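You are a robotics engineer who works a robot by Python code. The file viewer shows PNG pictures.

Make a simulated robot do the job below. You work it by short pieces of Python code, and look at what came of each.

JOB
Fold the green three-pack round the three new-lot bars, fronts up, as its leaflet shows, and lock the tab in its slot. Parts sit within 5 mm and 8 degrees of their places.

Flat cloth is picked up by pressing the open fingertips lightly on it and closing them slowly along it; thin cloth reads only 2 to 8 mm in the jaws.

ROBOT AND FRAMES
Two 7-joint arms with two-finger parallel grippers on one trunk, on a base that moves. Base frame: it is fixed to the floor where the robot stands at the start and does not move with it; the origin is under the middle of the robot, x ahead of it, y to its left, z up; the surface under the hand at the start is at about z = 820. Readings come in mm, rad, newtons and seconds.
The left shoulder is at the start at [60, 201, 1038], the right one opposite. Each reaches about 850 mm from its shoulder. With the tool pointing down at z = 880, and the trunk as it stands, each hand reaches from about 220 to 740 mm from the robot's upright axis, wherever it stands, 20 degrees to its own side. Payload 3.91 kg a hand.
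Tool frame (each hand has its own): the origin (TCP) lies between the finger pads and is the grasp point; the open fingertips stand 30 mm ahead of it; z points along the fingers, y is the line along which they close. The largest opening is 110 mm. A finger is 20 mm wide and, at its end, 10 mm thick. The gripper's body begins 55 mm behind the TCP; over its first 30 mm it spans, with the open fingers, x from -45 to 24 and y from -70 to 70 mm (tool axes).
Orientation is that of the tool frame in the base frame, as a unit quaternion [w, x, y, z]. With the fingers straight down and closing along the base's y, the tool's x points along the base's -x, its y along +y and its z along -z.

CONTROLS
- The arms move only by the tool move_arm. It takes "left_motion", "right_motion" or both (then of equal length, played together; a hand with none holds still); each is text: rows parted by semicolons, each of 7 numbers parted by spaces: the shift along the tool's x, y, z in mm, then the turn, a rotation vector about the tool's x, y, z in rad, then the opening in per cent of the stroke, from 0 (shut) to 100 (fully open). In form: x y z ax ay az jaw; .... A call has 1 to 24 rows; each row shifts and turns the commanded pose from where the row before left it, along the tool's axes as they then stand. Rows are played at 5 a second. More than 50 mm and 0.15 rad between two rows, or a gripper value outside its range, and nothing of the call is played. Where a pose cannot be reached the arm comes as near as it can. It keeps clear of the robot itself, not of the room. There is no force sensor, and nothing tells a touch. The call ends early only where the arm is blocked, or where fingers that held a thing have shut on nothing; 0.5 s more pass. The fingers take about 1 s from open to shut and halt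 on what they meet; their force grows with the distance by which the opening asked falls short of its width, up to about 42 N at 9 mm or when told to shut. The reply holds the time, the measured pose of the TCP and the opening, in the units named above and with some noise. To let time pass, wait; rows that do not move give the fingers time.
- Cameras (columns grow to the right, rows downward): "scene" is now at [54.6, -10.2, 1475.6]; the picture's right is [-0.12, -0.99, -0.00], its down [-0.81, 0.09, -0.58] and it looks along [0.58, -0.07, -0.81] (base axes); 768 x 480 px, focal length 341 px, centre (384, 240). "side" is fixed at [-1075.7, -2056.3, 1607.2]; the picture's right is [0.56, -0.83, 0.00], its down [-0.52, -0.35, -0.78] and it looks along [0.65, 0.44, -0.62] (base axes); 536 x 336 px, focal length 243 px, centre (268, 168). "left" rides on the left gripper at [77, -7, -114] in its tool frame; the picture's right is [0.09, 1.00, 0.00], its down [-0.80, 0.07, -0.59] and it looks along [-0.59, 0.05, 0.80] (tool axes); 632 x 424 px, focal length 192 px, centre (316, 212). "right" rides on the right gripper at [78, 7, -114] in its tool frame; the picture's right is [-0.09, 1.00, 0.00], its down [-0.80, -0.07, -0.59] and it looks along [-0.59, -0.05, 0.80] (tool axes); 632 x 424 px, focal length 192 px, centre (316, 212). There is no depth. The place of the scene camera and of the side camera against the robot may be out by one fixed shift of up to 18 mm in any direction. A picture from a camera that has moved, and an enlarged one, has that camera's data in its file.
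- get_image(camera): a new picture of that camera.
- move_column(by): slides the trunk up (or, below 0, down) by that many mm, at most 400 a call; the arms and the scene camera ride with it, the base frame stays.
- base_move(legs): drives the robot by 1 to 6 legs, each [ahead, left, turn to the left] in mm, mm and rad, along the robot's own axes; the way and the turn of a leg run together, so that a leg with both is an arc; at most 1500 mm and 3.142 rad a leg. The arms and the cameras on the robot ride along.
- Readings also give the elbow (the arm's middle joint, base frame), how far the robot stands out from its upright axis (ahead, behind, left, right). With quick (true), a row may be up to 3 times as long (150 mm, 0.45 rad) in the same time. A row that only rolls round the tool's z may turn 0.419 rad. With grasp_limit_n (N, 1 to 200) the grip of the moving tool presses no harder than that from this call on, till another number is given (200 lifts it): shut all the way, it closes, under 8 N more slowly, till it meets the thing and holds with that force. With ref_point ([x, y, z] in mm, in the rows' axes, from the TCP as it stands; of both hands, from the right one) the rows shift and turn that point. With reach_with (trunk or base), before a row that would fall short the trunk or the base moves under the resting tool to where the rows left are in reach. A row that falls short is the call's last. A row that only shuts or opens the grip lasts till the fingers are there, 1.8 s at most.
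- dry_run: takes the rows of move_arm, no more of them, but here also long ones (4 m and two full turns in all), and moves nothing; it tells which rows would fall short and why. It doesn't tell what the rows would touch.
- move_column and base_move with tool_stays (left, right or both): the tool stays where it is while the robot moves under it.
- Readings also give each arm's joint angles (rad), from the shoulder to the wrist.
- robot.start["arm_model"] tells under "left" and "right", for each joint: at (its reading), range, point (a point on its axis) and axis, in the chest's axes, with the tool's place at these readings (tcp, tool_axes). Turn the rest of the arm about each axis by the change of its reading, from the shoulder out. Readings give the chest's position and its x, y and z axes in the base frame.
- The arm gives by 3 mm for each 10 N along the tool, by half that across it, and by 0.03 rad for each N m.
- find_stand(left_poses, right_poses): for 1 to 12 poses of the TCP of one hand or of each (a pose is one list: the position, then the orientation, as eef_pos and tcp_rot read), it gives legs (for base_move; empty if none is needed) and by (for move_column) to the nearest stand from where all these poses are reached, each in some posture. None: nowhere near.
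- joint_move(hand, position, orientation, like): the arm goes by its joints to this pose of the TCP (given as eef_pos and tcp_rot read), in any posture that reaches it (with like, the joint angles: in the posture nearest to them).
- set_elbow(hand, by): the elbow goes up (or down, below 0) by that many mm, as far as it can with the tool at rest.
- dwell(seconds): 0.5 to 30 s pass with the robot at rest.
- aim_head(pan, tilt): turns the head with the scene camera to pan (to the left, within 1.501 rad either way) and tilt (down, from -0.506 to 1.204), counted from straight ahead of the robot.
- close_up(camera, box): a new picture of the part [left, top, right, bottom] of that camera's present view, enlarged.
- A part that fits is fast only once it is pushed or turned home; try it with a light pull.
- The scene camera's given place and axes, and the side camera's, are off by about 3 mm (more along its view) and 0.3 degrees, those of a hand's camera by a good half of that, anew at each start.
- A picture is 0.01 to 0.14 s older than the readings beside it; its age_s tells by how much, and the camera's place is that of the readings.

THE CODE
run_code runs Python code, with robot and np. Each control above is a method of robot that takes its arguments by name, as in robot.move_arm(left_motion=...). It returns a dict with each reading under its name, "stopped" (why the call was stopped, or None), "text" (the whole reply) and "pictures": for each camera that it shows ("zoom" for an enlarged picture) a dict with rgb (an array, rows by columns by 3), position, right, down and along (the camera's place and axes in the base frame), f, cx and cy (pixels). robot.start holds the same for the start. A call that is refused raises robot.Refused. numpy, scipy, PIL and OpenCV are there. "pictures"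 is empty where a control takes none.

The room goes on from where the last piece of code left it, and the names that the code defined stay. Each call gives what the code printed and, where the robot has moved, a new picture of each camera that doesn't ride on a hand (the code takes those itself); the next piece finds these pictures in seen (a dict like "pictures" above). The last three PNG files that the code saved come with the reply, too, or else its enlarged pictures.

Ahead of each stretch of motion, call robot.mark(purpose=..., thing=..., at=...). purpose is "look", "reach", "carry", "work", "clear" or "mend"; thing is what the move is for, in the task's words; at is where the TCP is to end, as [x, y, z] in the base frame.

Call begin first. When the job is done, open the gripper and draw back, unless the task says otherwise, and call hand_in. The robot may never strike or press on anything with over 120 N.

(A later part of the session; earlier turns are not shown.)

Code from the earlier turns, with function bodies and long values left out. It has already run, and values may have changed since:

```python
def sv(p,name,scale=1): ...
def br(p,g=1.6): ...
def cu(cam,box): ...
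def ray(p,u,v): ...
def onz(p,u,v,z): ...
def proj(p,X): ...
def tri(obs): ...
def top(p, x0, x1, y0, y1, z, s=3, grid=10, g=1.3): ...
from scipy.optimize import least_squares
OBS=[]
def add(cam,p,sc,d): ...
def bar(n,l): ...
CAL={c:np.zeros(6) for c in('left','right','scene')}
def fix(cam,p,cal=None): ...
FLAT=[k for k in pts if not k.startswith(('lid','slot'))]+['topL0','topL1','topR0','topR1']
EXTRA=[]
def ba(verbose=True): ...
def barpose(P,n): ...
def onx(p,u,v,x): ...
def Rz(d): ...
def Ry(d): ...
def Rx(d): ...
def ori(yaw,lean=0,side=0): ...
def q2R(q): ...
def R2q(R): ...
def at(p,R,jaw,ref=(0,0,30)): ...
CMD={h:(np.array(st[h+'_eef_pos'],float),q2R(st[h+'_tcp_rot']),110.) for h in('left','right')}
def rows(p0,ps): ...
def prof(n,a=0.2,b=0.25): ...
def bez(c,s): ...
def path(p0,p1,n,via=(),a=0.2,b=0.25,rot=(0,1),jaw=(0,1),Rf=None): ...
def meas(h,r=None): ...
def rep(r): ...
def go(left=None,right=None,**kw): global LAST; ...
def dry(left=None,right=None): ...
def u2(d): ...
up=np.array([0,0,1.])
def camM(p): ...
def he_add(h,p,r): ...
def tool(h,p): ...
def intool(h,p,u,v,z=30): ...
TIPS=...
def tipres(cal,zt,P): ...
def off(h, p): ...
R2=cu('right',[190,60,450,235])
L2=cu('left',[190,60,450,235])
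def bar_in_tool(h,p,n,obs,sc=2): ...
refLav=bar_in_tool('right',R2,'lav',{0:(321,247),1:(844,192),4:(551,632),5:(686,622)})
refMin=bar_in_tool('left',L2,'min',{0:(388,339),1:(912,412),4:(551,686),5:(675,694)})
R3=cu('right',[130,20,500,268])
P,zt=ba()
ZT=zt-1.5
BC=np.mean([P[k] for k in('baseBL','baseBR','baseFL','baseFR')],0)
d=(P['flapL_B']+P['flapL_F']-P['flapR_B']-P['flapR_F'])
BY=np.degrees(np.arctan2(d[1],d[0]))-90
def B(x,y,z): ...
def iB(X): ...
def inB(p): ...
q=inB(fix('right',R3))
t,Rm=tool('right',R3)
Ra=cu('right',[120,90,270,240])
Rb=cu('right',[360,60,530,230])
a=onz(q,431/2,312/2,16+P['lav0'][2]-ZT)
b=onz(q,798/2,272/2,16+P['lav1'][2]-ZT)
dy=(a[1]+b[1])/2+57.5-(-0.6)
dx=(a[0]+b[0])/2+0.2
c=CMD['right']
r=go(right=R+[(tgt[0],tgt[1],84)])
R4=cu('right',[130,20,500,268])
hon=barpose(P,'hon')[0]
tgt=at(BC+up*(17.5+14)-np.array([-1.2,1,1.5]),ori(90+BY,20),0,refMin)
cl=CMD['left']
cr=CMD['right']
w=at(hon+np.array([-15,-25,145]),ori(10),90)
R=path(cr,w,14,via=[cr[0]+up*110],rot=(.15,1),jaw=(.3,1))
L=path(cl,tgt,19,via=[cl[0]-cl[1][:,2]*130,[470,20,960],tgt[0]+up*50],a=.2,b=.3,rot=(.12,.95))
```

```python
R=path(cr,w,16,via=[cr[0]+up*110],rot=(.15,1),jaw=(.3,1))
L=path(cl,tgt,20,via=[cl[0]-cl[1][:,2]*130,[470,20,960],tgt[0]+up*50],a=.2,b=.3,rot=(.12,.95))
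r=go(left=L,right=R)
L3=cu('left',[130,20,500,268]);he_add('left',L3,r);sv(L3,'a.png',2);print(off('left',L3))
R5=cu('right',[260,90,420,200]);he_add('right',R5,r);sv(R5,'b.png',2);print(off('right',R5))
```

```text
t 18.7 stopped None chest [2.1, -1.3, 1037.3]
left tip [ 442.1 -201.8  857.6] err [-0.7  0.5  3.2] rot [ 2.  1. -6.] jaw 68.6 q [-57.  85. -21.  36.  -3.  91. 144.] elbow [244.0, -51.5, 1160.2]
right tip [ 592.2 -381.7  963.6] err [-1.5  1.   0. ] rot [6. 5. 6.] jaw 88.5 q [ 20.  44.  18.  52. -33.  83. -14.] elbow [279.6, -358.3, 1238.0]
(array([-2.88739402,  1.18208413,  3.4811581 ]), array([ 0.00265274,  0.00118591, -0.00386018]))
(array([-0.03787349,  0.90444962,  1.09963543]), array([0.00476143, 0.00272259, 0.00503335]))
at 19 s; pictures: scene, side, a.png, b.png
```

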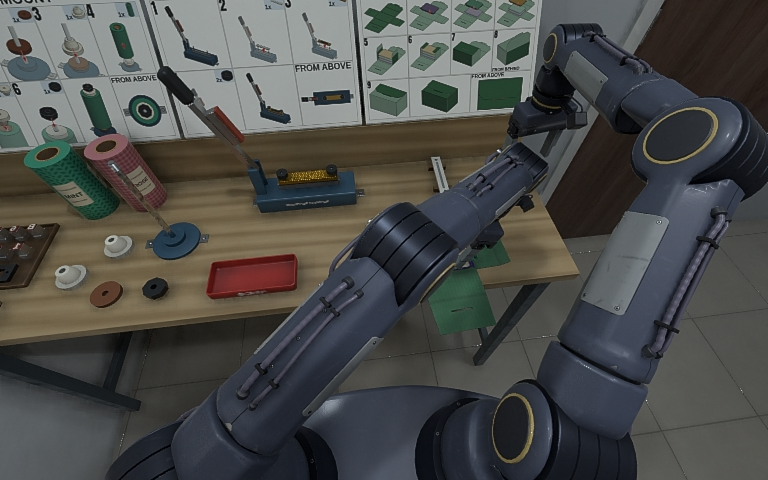

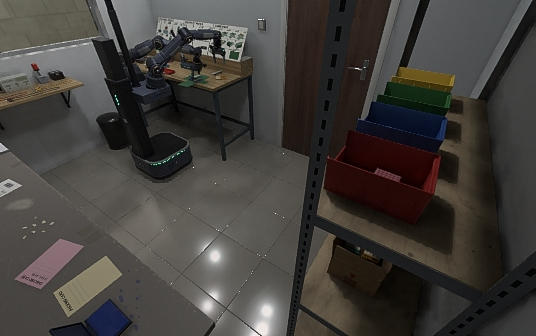

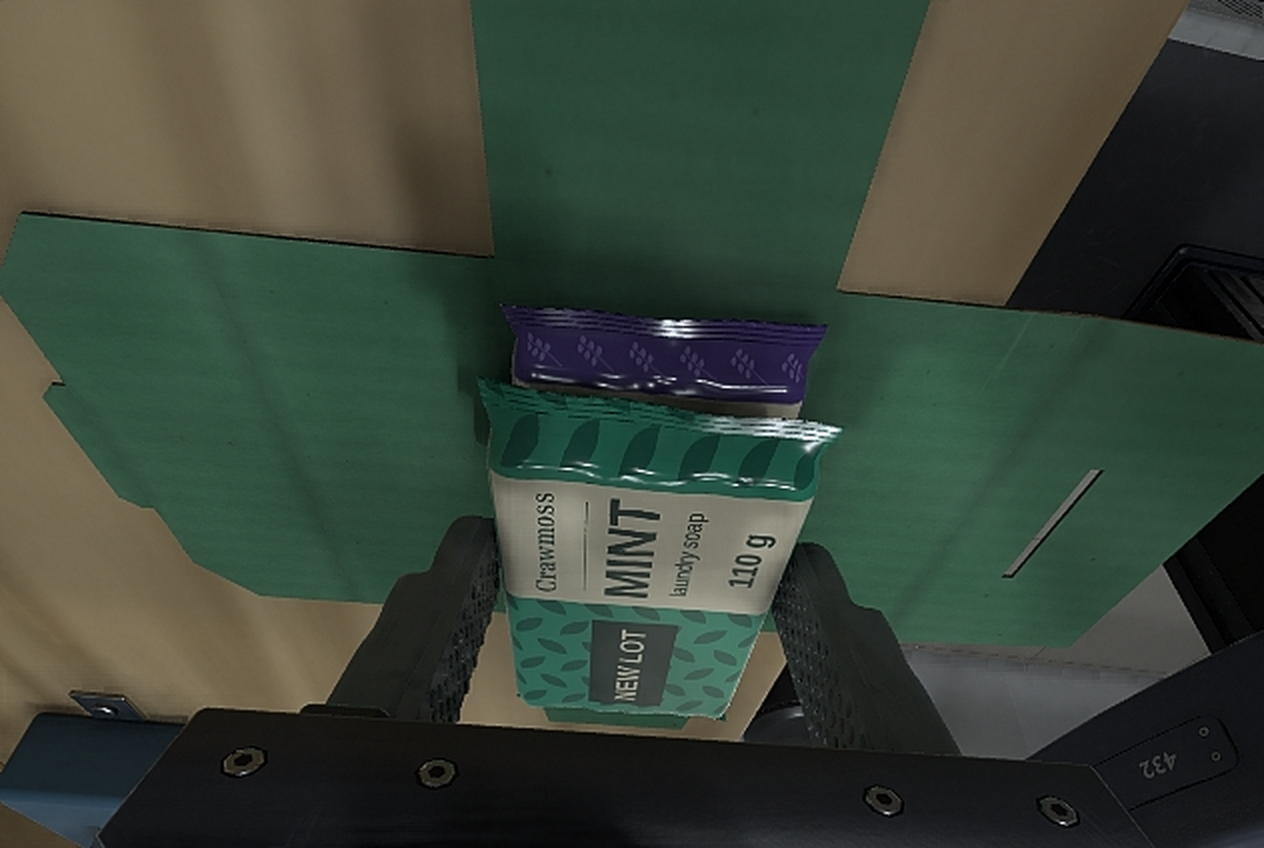

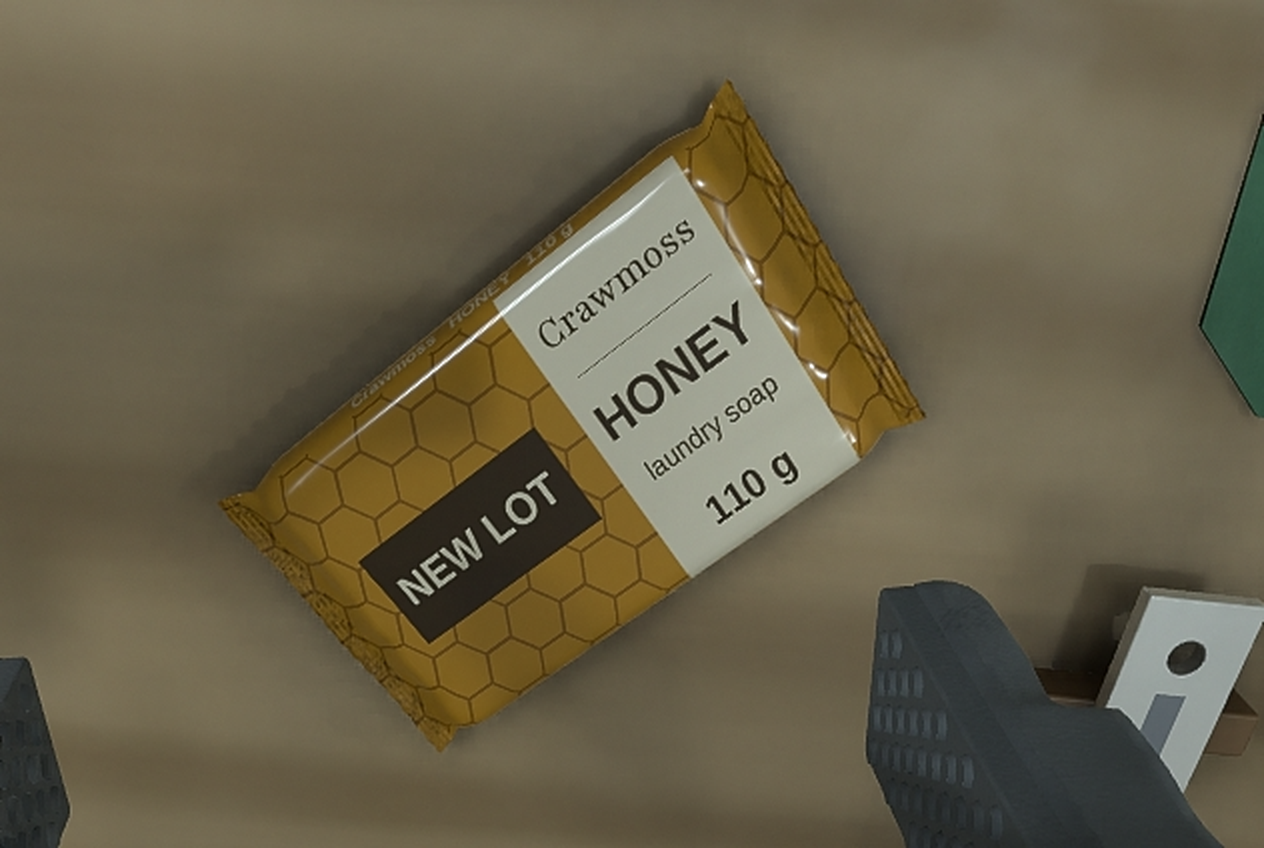

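```python
oL3={'baseBR':(494,257),'baseFR':(836,291),'topR0':(21,213),'topL1':(193,562),'topL0':(262,596),'slotR':(1096,470),'slotL':(1007,578),'lid_L':(1072,647)}
add('left',L3,2,oL3)
add('right',R5,2,bar('hon',[(727,79),(927,417),(441,753),(218,503),(534,428),(602,517),(429,644),(359,562)]))
add('right',R5,2,{'topR0':(1202,326)})
import inspect
def ba(verbose=True,ps=(.7,.7,.7,1.2,1.2,1.2)):
    names=sorted({o[2] for o in OBS});X0=[]
    for n in names:
        ob=[(o[1],o[3],o[4]) for o in OBS if o[2]==n]
        X0.append(tri(ob)[0] if len(ob)>1 else onz(*ob[0],821.5))
    poses=sorted({(o[0],)+tuple(o[1]['position']) for o in OBS});groups={}
    for o in OBS: groups.setdefault(id(o[1]),[]).append(o)
    x0=np.concatenate([np.zeros(18),[821.5],np.zeros(6*len(poses)),np.ravel(X0)]);U=np.array([1,1,1,1e-3,1e-3,1e-3])
    def un(x):
        return {c:x[6*i:6*i+6]*U for i,c in enumerate(('left','right','scene'))},x[18],x[19:19+6*len(poses)].reshape(-1,6),dict(zip(names,x[19+6*len(poses):].reshape(-1,3)))
    def f(x):
        cal,zt,pe,P=un(x);r=[]
        for g in groups.values():
            cam,p=g[0][:2];k=poses.index((cam,)+tuple(p['position']))
            q=fix(cam,p,{cam:cal[cam]+pe[k]*U})
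            r.append(((proj(q,np.array([P[o[2]] for o in g]))-np.array([o[3:] for o in g]))/0.6).ravel())
        r.append(x[:12]/np.array([1.7,1.7,2.5,3,3,3]*2));r.append(x[12:18]/np.array([10,10,10,5,5,5]))
        r.append((pe/np.array(ps)).ravel())
        r.append(np.array([(P[k][2]-zt)/0.15 for k in FLAT if k in P]));r.append([(zt-821.5)/3])
        for e in EXTRA: r.append(e(cal,zt,P))
        return np.concatenate(r)
    s=least_squares(f,x0,loss='soft_l1',f_scale=2);cal,zt,pe,P=un(s.x);C=np.linalg.pinv(s.jac.T@s.jac)
    if verbose:
        print('rms',np.sqrt(np.mean(s.fun**2)).round(2),'zt',zt.round(2),'+-',np.sqrt(C[18,18]).round(2));print(s.x[:18].reshape(3,6).round(2))
        for k,e in zip(poses,pe): print(k[0],np.round(k[1:]),e.round(1))
    CAL.update(cal);return P,zt
TIPT=[tool(t[0],t[1]) for t in TIPS]
P,zt=ba();ZT=zt-1.5
BC=np.mean([P[k] for k in('baseBL','baseBR','baseFL','baseFR','flapL_B','flapL_F','flapR_B','flapR_F')],0);BC[2]=ZT
d=(P['flapL_B']+P['flapL_F']-P['flapR_B']-P['flapR_F']);BY=np.degrees(np.arctan2(d[1],d[0]))-90;print(BC,BY)
M={k:iB(P[k]) for k in P if k[:3] not in('lav','min','hon')}
for k in M: print(k,M[k].round(1))
def pnp(cam,p,sc,obs,pts3=None,w=(1.5,2.5)):
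    q0=fix(cam,p);U=np.array([1,1,1,1e-3,1e-3,1e-3])
    X=np.array([B(*(pts3 or M)[k]) for k in obs]);uv=np.array(list(obs.values()))/sc
    f=lambda e:np.concatenate([((proj(fix(cam,q0,{cam:e*U}),X)-uv)/0.6).ravel(),e[:3]/w[0],e[3:]/w[1]])
    s=least_squares(f,np.zeros(6));print('pnp',s.x.round(1),'rms',np.sqrt(np.mean(s.fun**2)).round(2))
    return fix(cam,p,{cam:s.x*U})   # still to be passed through fix / tool
p=pnp('left',L3,2,oL3);t,Rm=tool('left',p)
refMin=bar_in_tool('left',L2,'min',{0:(388,339),1:(912,412),4:(551,686),5:(675,694)})
print('mint at',iB(t+Rm@refMin),refMin,'yaw',np.degrees(np.arctan2(-Rm[0,1],Rm[1,1]))-90-BY)
print(barpose(P,'hon'))
```

```text
rms 0.64 zt 820.01 +- 0.74
[[-1.96 -0.9   1.18  3.2  -0.38 -0.01]
 [-0.03  2.57  1.63  0.41 -1.61 -2.8 ]
 [-0.17  8.9   2.55  0.26 -1.54 -3.32]]
left [ 294.   61. 1263.] [ 0.   0.4 -0.2 -0.5  1.1 -0. ]
left [ 455. -324.  967.] [-1.  -1.4  0.1  0.9 -1.  -0.5]
left [458. 189. 989.] [ 0.5 -0.5 -0.2  0.6 -0.1  0.7]
right [ 315. -206. 1262.] [-0.4 -0.2 -0.4 -0.1 -0.5 -0.5]
right [ 405.   80. 1014.] [-0.1  0.4  0.4 -0.1  0.2 -0.6]
right [ 440. -272.  967.] [-0.2  0.5  0.1 -0.1  0.1  0.8]
right [ 441. -270.  980.] [-0.3  1.1 -0.6 -0.6 -0.6 -0. ]
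right [ 517. -390. 1108.] [ 0.2 -1.4 -0.3  1.1  0.1 -0.2]
scene [  55.  -10. 1476.] [-0.   0.   0.   0.  -0.1 -0.2]
[ 440.20853087 -192.1669503   818.51035828] 4.136595006453462
baseBL [36.5 62.4  1.5]
baseBR [ 36.3 -62.1   1.5]
baseFL [-36.3  61.9   1.5]
baseFR [-36.1 -62.1   1.6]
flapL_B [ 30.9 143.6   1.5]
flapL_F [-31.  143.7   1.5]
flapR_B [  31.  -143.9    1.5]
flapR_F [ -31.2 -143.6    1.5]
lid_L [-165.    57.1    1.5]
lid_R [-164.8  -57.6    2. ]
slotL [-121.4   22.1    1.7]
slotR [-121.3  -22.4    1.5]
topL0 [131.   61.3   1.5]
topL1 [147.1  45.4   1.5]
topR0 [131.2 -61.6   1.5]
topR1 [147.2 -45.3   1.5]
pnp [-0.8 -1.3  0.2  1.8 -2.  -0.8] rms 0.71
shift [[-0.5, 1.2, 0.0], [-0.4, 0.8, 0.0], [-0.0, 1.2, 0.0], [-0.4, 1.5, 0.0]]
mint at [ 0.38712965  0.80986048 31.7321102 ] [-7.56670931e+00  2.92464492e-02  3.94609348e+01] yaw -0.3105928315818858
(array([ 608.98971969, -358.30785617,  826.24643013]), np.float64(-46.63188260818141), np.float64(115.45695889225239), np.float64(69.49511413870208), np.float64(833.7038604665817))
at 19 s; pictures: none, as the robot has not moved
```

```python
c=CMD['left'];tgt=(c[0]+Rz(BY)@np.array([-0.4,-0.7,-14.6]),Rz(0.2)@c[1],0)
L=path(c,tgt,3,a=.2,b=.7)+[tgt]
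r=go(left=L+[(tgt[0],tgt[1],86)])
L4=cu('left',[130,20,500,268]);he_add('left',L4,r);sv(L4,'a.png',2)
hon=barpose(P,'hon')[0];hon[2]=ZT
gh=at(hon+up*3.5-np.array([0,1.2,0.3]),ori(-46.9),90)
cl=CMD['left'];cr=CMD['right']
wl=at(B(0,185,70),ori(BY-90),90)
Lp=path(cl,wl,30,via=[cl[0]+up*130,wl[0]+up*60],a=.1,b=.1,rot=(.1,1),Rf=lambda s:ori(BY+90.2-180.2*s,20*max(0,1-2.5*s)))
Rp=[cr]*7+path(cr,gh,16,via=[gh[0]+up*70],rot=(0,.8),a=.2,b=.4)
print(rows(cl,Lp)[1],rows(cr,Rp)[1])
dry(left=Lp[2::3],right=(Rp+[gh]*7)[2::3])
```

```text
t 20.2 stopped None chest [2.0, -1.3, 1037.3]
left tip [ 439.2 -202.6  840.7] err [-3.1  0.4  0.9] rot [2. 2. 3.] jaw 86.7 q [-56.  87. -21.  37.  -3.  90. 145.] elbow [245.3, -56.1, 1150.9]
right tip [ 592.3 -381.2  964. ] err [-1.4  1.5  0.4] rot [6. 3. 6.] jaw 88.5 q [ 20.  44.  18.  52. -33.  83. -14.] elbow [281.0, -360.4, 1239.0]
[np.float64(12.453078913317404), np.float64(0.1343104797454398)] [np.float64(13.407783212244437), np.float64(0.11065095759161832)]
left [35.395  0.403]
right [38.916  0.332]
every row is in reach
at 20 s; pictures: scene, side, a.png
```

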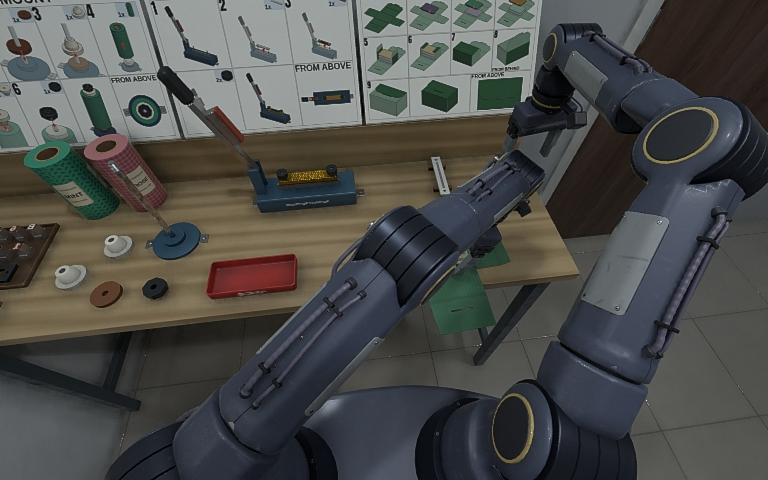

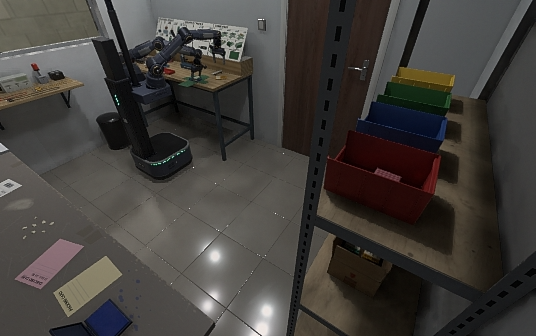

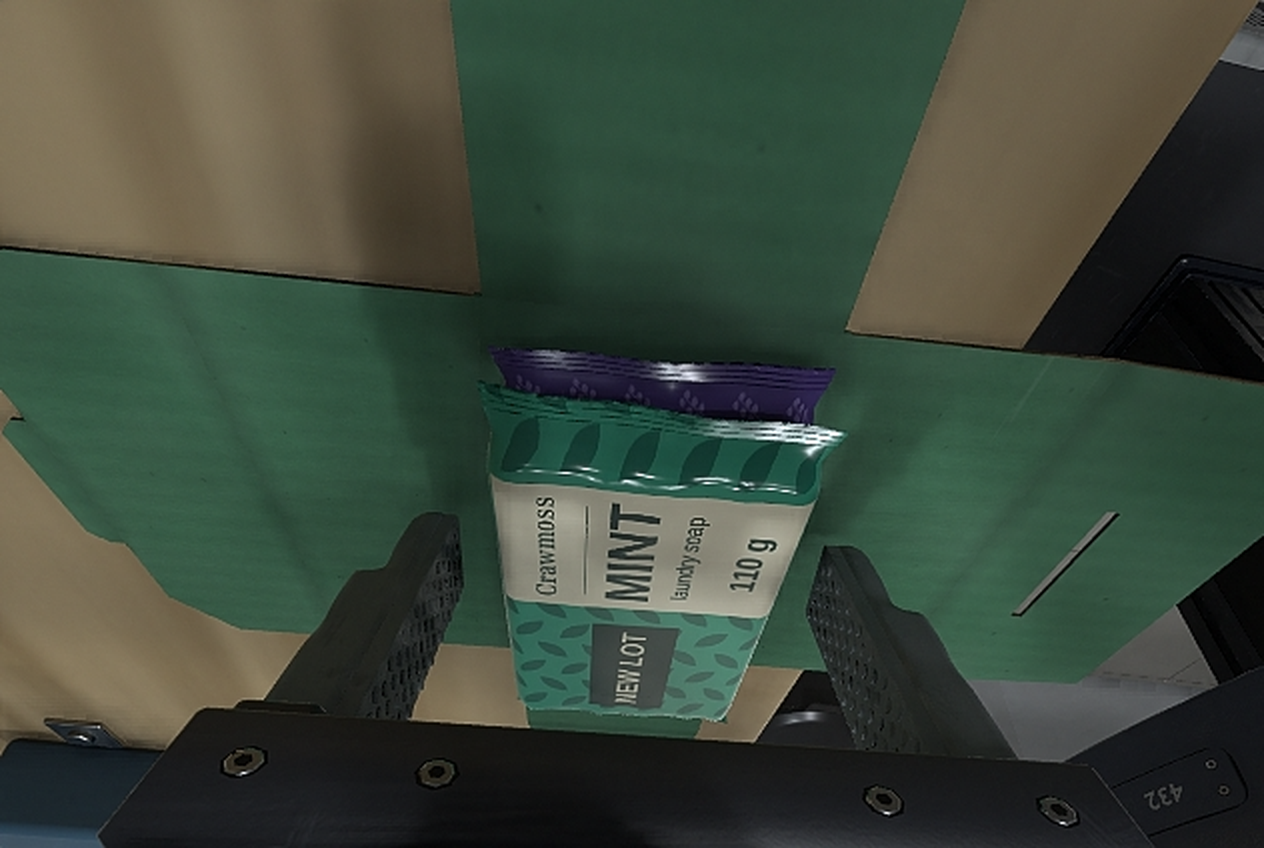

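```python
oL4={'baseBR':(481,295),'baseFR':(844,332),'topL1':(167,594),'topL0':(244,629),'slotR':(1111,513),'slotL':(1017,616),'lid_L':(1083,682)}
add('left',L4,2,oL4);TIPS.append(('left',L4,2,[(458,515),(463,584),(825,546),(806,613)],86.7))
robot.mark(purpose='reach',thing='honey bar (right hand); left hand toward the left side wall',at=list(gh[0]))
r=go(left=Lp[:24],right=Rp+[gh])
r=go(left=Lp[24:],right=[(gh[0],gh[1],0)]*6,grasp_limit_n=20)
R6=cu('right',[190,60,450,235]);he_add('right',R6,r);sv(R6,'a.png',2)
L5=cu('left',[150,70,480,290]);he_add('left',L5,r);sv(L5,'b.png',2)
S1=cu('scene',[370,195,530,345]);sv(S1,'c.png',1.5)
```

```text
t 25.6 stopped None chest [3.2, -1.9, 1036.9]
left tip [424.4 -21.  915.6] err [-3.7  2.   1. ] rot [-2.  1. -1.] jaw 89.4 q [-26.  41.  11.  95. -28.  60.   0.] elbow [257.9, 196.2, 1308.9]
right tip [ 608.8 -357.5  820.4] err [-0.1  1.8 -1.3] rot [5. 2. 2.] jaw 88.5 q [ 17.  55.   7.  58. -28.  65.  45.] elbow [325.3, -347.2, 1192.3]
t 28.0 stopped None chest [2.0, -1.0, 1037.5]
left tip [424.9  -5.8 888.2] err [-2.   1.8 -0.3] rot [-1.  1.  3.] jaw 89.4 q [-19.  43.  18.  98. -35.  57. -28.] elbow [277.8, 215.7, 1293.6]
right tip [ 608.5 -357.6  820.1] err [-0.6  1.8 -1.6] rot [ 5. -4.  2.] jaw 68.8 q [ 18.  55.   7.  58. -28.  64.  45.] elbow [324.7, -346.1, 1192.6]
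at 28 s; pictures: scene, side, a.png, b.png, c.png
```

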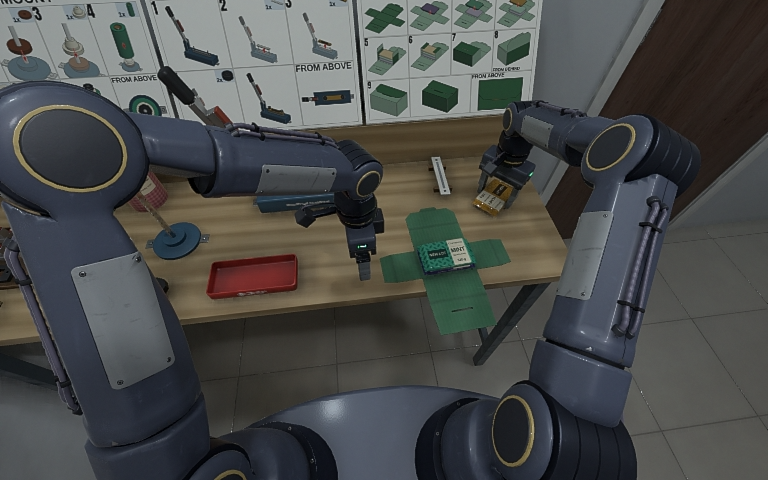

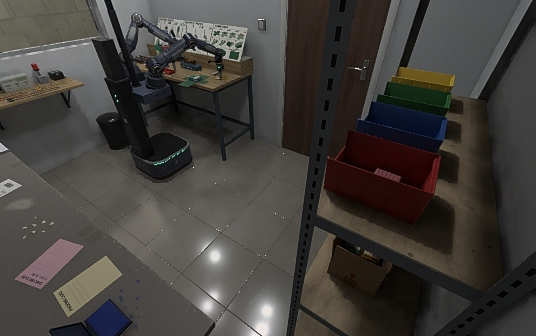

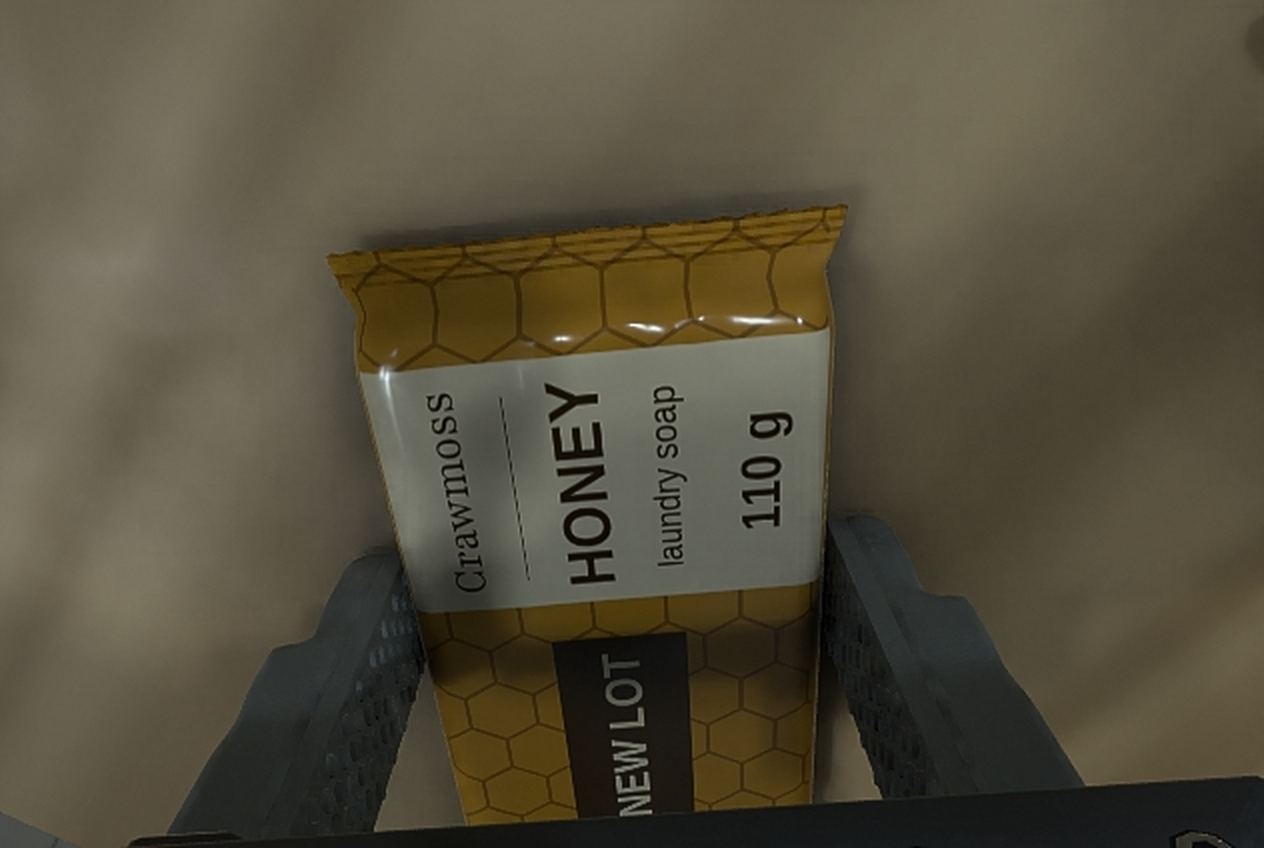

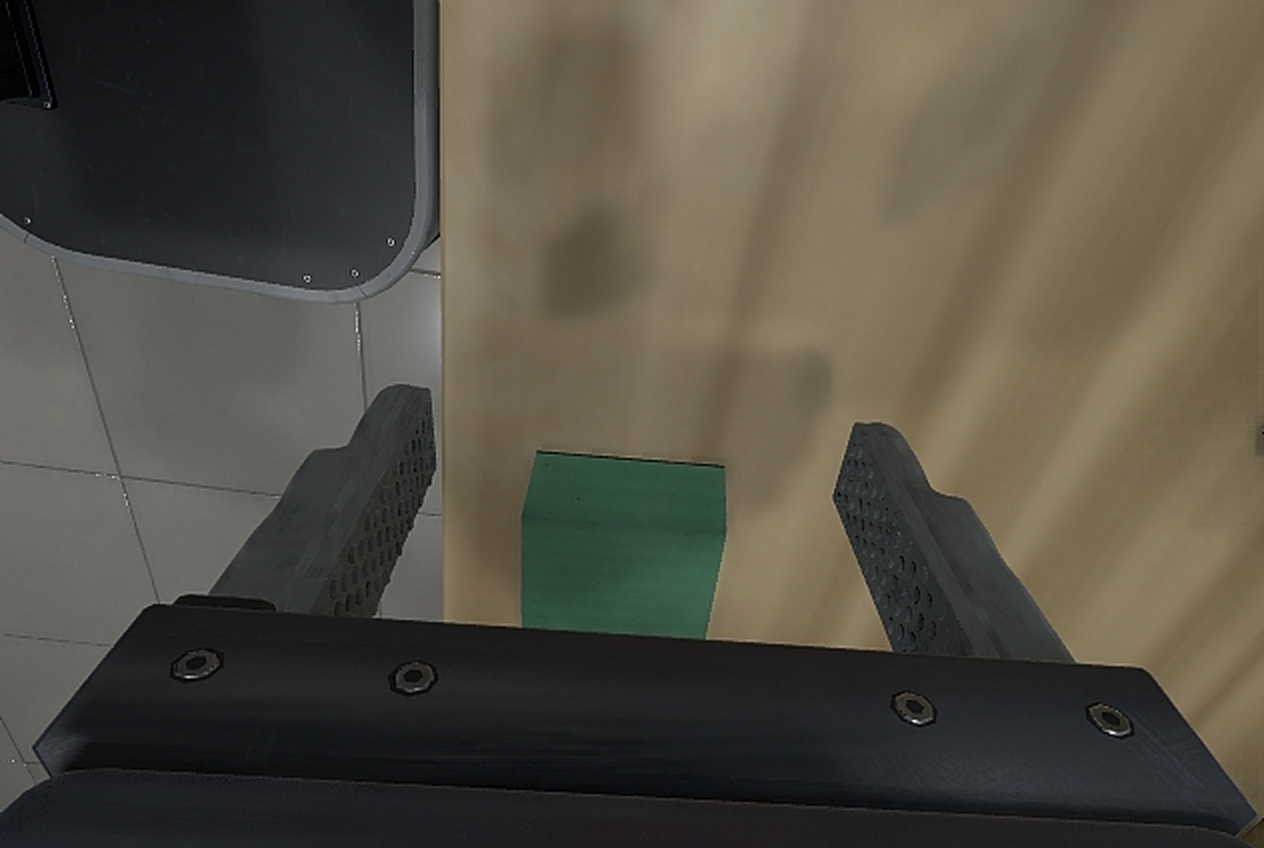

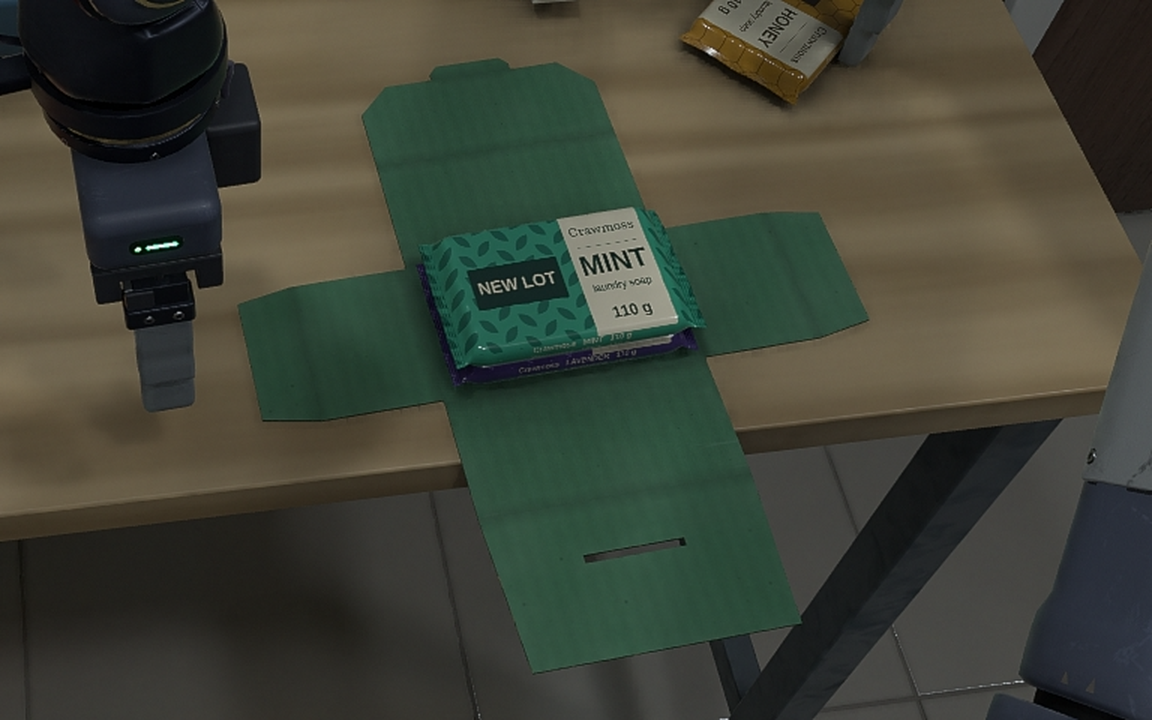

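```python
refHon=bar_in_tool('right',R6,'hon',{0:(325,255),1:(848,204),4:(553,642),5:(687,631)})
refLav=bar_in_tool('right',R2,'lav',{0:(321,247),1:(844,192),4:(551,632),5:(686,622)});print(refHon,refLav)
OBS[:]=[o for o in OBS if o[1] is not L4]
tgt=at(B(-0.5,-1.2,33.5+13),ori(90+BY-0.15),0,refHon)
robot.mark(purpose='carry',thing='honey bar',at=list(tgt[0]-up*13))
c=CMD['right'][0]
r=go(right=path(CMD['right'],tgt,22,via=[c+up*110,tgt[0]+up*60],a=.1,b=.14,rot=(.05,.98)))
R7=cu('right',[130,20,500,268]);he_add('right',R7,r);sv(R7,'a.png',2);print(off('right',R7))
```

```text
shift [[1.4, -0.8, 0.0], [1.5, -1.2, 0.0], [1.2, -0.7, 0.0], [1.2, -0.7, 0.0]]
shift [[2.1, 3.3, 0.0], [2.4, 3.0, 0.0], [1.8, 3.3, 0.0], [2.0, 3.4, 0.0]]
[-1.91715365 -0.04528449 32.28083089] [-0.73560671 -0.09201614 33.36993994]
t 32.9 stopped None chest [1.6, -0.7, 1037.6]
left tip [424.9  -5.6 888.3] err [-2.   2.  -0.2] rot [-1.  1.  3.] jaw 89.4 q [-19.  43.  18.  98. -35.  57. -28.] elbow [281.0, 217.7, 1293.7]
right tip [ 440.7 -192.6  868. ] err [0.8 2.6 0.7] rot [ 3.  0. -0.] jaw 68.5 q [ 22.  35.  34. 108. -48.  57. -53.] elbow [237.2, -361.6, 1276.1]
(array([-0.79164017,  1.86590395, -0.10838629]), array([ 3.94621716e-03, -6.56114695e-05,  4.66003539e-04]))
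at 33 s; pictures: scene, side, a.png
```

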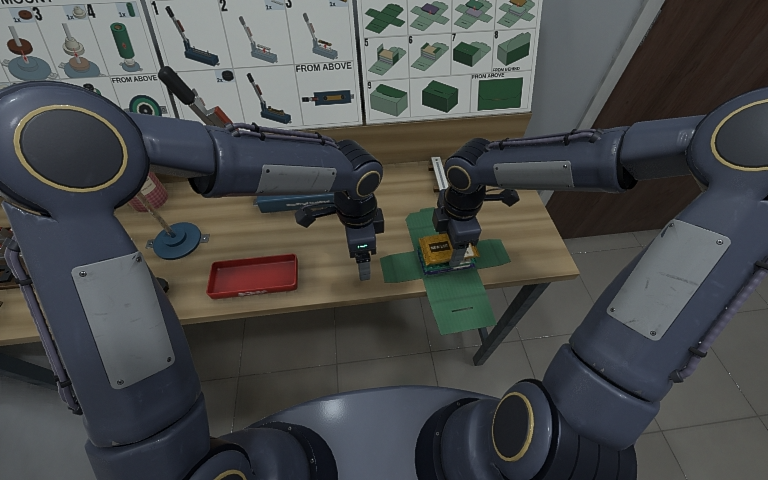

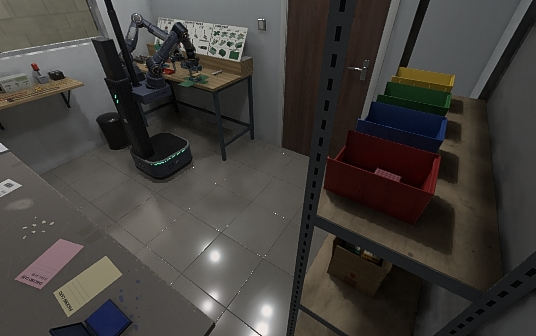

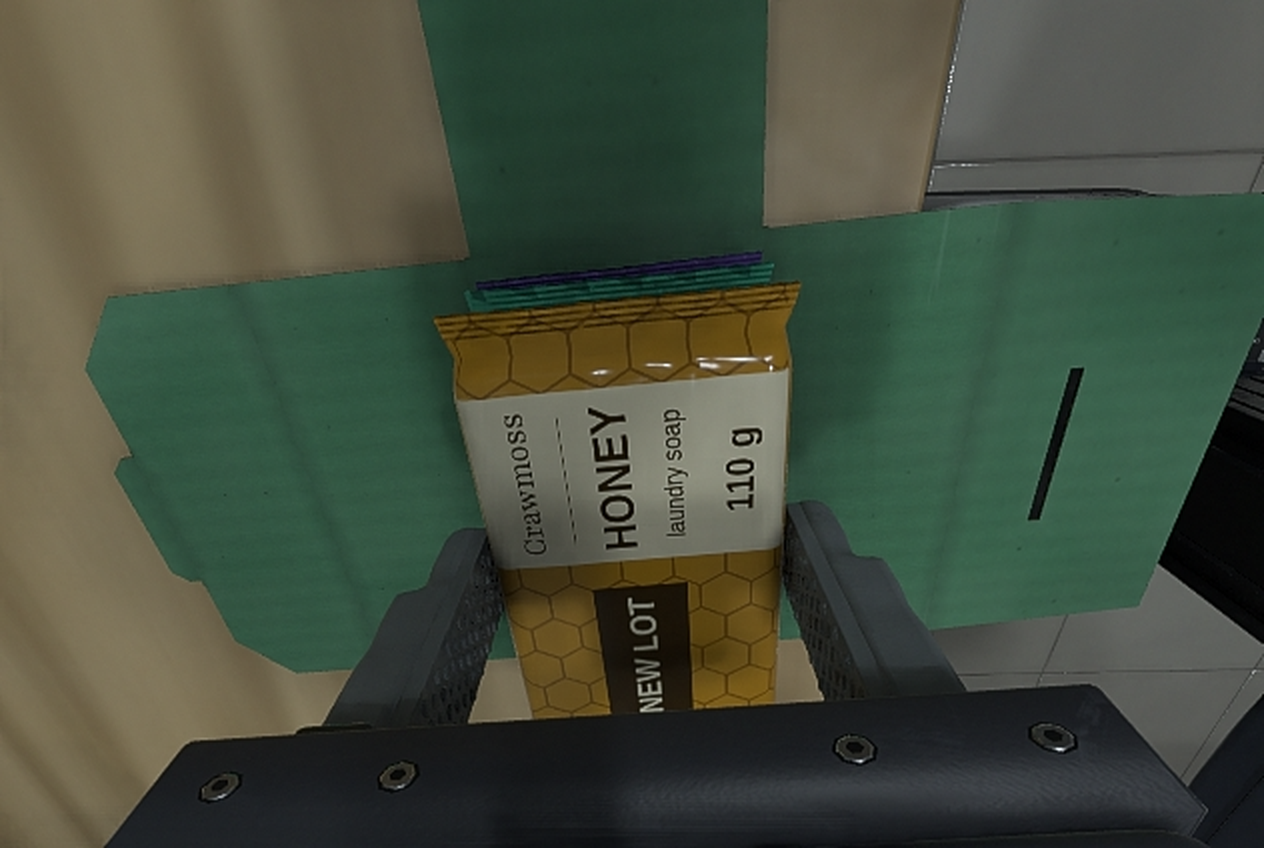

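```python
oR7={'baseBR':(469,258),'baseFR':(764,227),'topR0':(107,298),'topR1':(86,370),'topL1':(235,640),'topL0':(298,673),'slotR':(1077,368),'slotL':(1034,520),'lid_L':(1139,606)}
p=pnp('right',R7,2,oR7);t,Rm=tool('right',p);e=iB(t+Rm@refHon)
print('honey at',e,'yaw',np.degrees(np.arctan2(-Rm[0,1],Rm[1,1]))-90-BY)
q=inB(fix('right',p))
print('lav',onz(q,475/2,283/2,11.5),onz(q,763/2,251/2,8),'mint',onz(q,465/2,292/2,22.5),onz(q,774/2,263/2,27.5),'hon',onz(q,434/2,318/2,e[2]+7),onz(q,802/2,282/2,e[2]+8.5))
assert np.abs(e[:2]).max()<4
c=CMD['right'];tgt=(c[0]+Rz(BY)@np.array([-e[0]*0.7,-e[1],33.7-e[2]]),c[1],0)
R=path(c,tgt,3,a=.2,b=.7)+[tgt]
r=go(right=R+[(tgt[0],tgt[1],90)])
R8=cu('right',[130,20,500,268]);he_add('right',R8,r);sv(R8,'a.png',2);print(off('right',R8))
S2=cu('scene',[370,195,530,345]);sv(S2,'c.png',1.5)
```

```text
pnp [-0.3 -0.5  0.4  0.1 -2.1 -2.4] rms 0.48
honey at [-0.50565543  0.60370995 45.77857133] yaw -0.0822930952092662
lav [ 33.96599011 -57.58814747  11.5       ] [-35.11085852 -57.73459011   8.        ] mint [ 34.11488838 -57.17782169  22.5       ] [-34.56638822 -57.29314054  27.5       ] hon [ 33.60392932 -56.8516425   52.77857133] [-35.30225272 -56.9536484   54.27857133]
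t 34.3 stopped None chest [1.7, -0.7, 1037.6]
left tip [424.9  -5.6 888.2] err [-2.   2.  -0.3] rot [-1.  1.  3.] jaw 89.4 q [-19.  43.  18.  98. -35.  57. -28.] elbow [281.0, 217.7, 1293.7]
right tip [ 438.9 -193.7  853.8] err [-1.3  2.1 -1.4] rot [ 3.  3. -0.] jaw 90.6 q [ 22.  36.  33. 108. -50.  55. -52.] elbow [244.0, -364.7, 1268.2]
(array([-1.09339618,  1.41568224, -1.10871867]), array([0.00450812, 0.00239419, 0.00051315]))
at 34 s; pictures: scene, side, a.png, c.png
```

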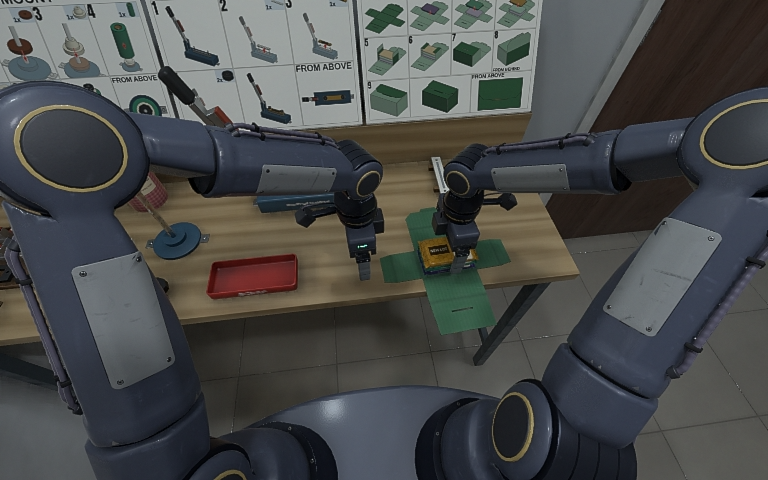

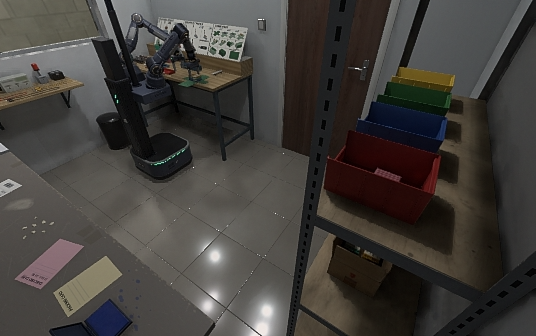

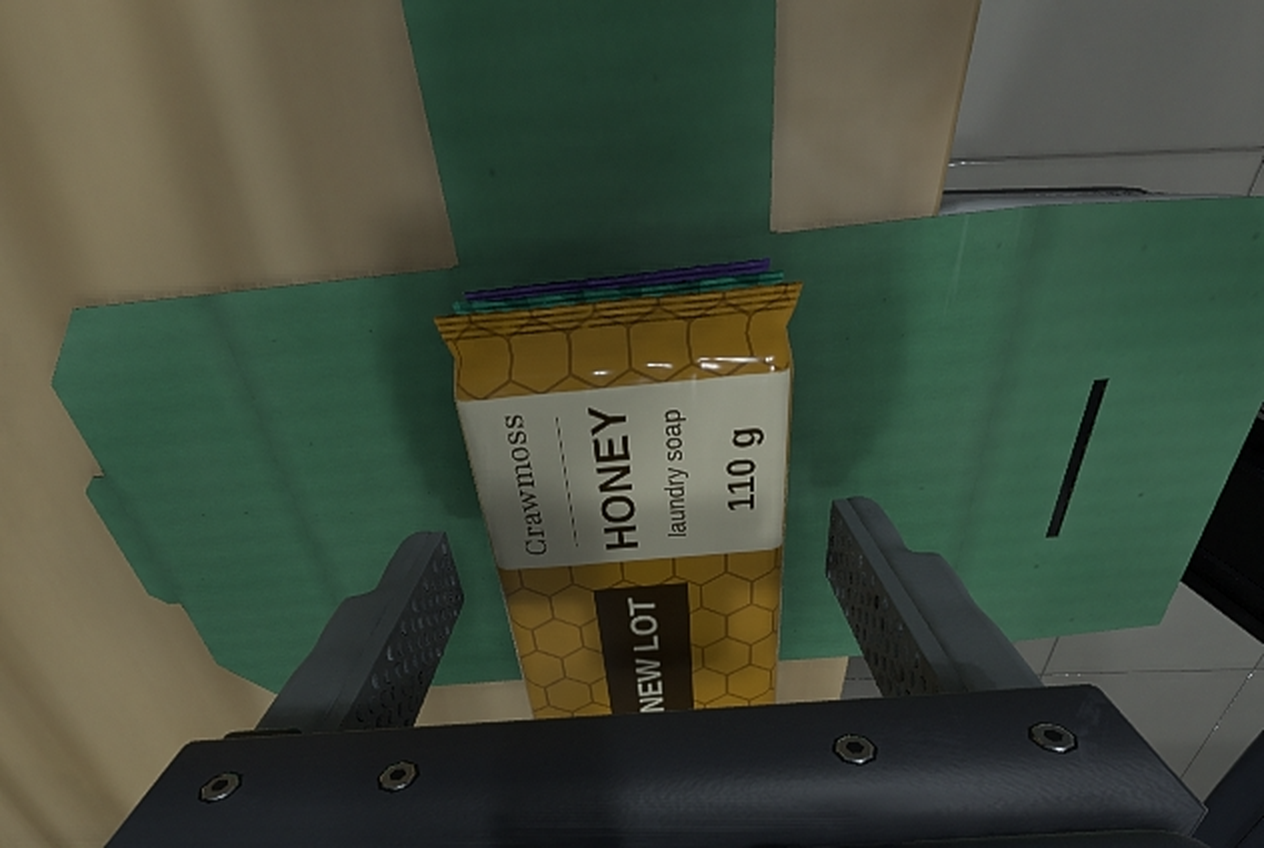

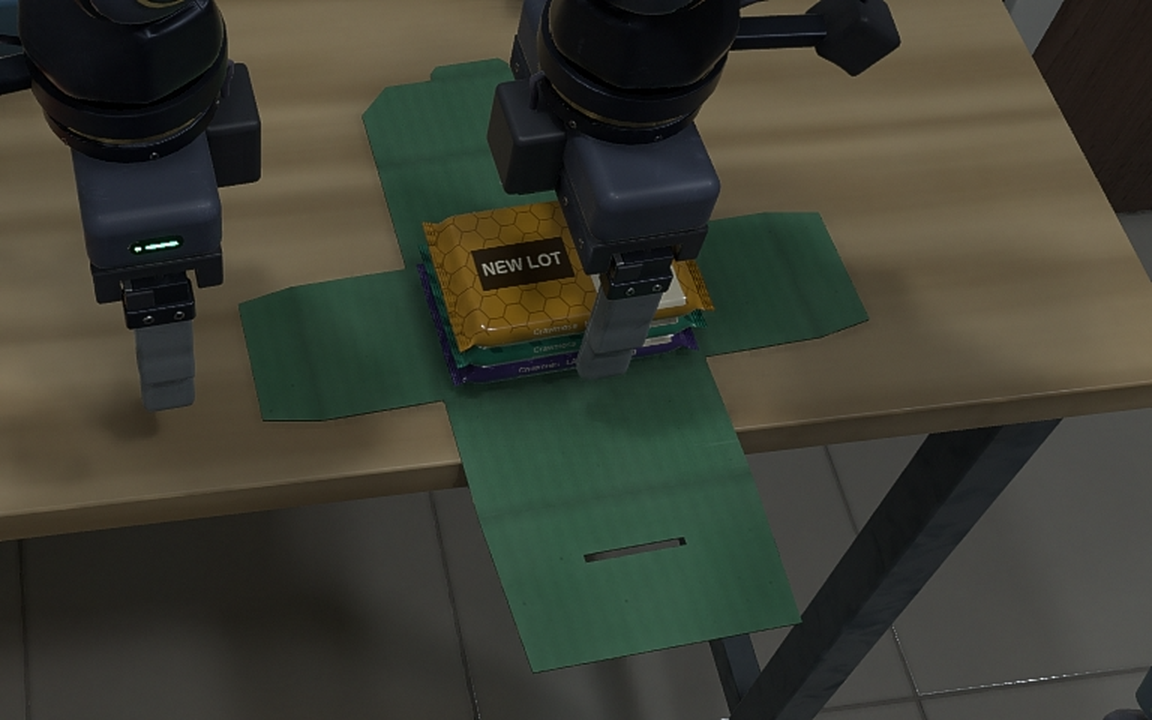

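```python
BC=BC+np.array([-0.7,0,0])
RLo=ori(BY-90);RRo=ori(BY+90)
def tip(h,r=None):
    m=meas(h,r);return m[0]+m[1][:,2]*30
tl=at(B(0,107,7)-np.array([-2,1.8,0]),RLo,84);tr=at(B(0,-107,7)-np.array([-1,1.8,-0.8]),Rx(-0.2)@Ry(-0.1)@RRo,84)
robot.mark(purpose='reach',thing='side walls of the three-pack',at=list(B(0,-107,30)))
cl,cr=CMD['left'],CMD['right']
R=path(cr,tr,11,via=[cr[0]+up*25+Rz(BY)@np.array([0,-30,0]),tr[0]+up*55],jaw=(.7,1))
L=[cl]*3+path(cl,tl,8,via=[tl[0]+up*45],b=.4)
r=go(left=L,right=R)
L9=cu('left',[190,100,450,275]);R9=cu('right',[190,100,450,275]);he_add('left',L9,r);he_add('right',R9,r)
for h,p in(('left',L9),('right',R9)):
    t,Rm=tool(h,p);print(h,iB(tip(h)).round(1),iB(t+Rm[:,2]*30).round(1),off(h,p)[1].round(4))
sv(L9,'a.png',2);sv(R9,'b.png',2)
```

```text
t 37.0 stopped None chest [2.3, -0.9, 1037.0]
left tip [433.2 -86.2 826.8] err [-0.7  0.9  1.3] rot [ 3. -3.  3.] jaw 83.5 q [-27.  59.  16.  88. -38.  54. -22.] elbow [319.4, 139.8, 1247.3]
right tip [ 448.4 -299.7  826.2] err [ 0.   0.9 -0.1] rot [ 4. -4. -3.] jaw 84.5 q [ 36.  36.  31. 105. -51.  52. -69.] elbow [220.6, -406.7, 1253.2]
left [  1.3 106.1   8.3] [  0.6 106.1   7.1] [ 0.0039 -0.0034  0.0018]
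right [   1.1 -107.9    7.7] [-1.000e-01 -1.079e+02  6.400e+00] [ 0.0024 -0.0007 -0.0024]
at 37 s; pictures: scene, side, a.png, b.png
```

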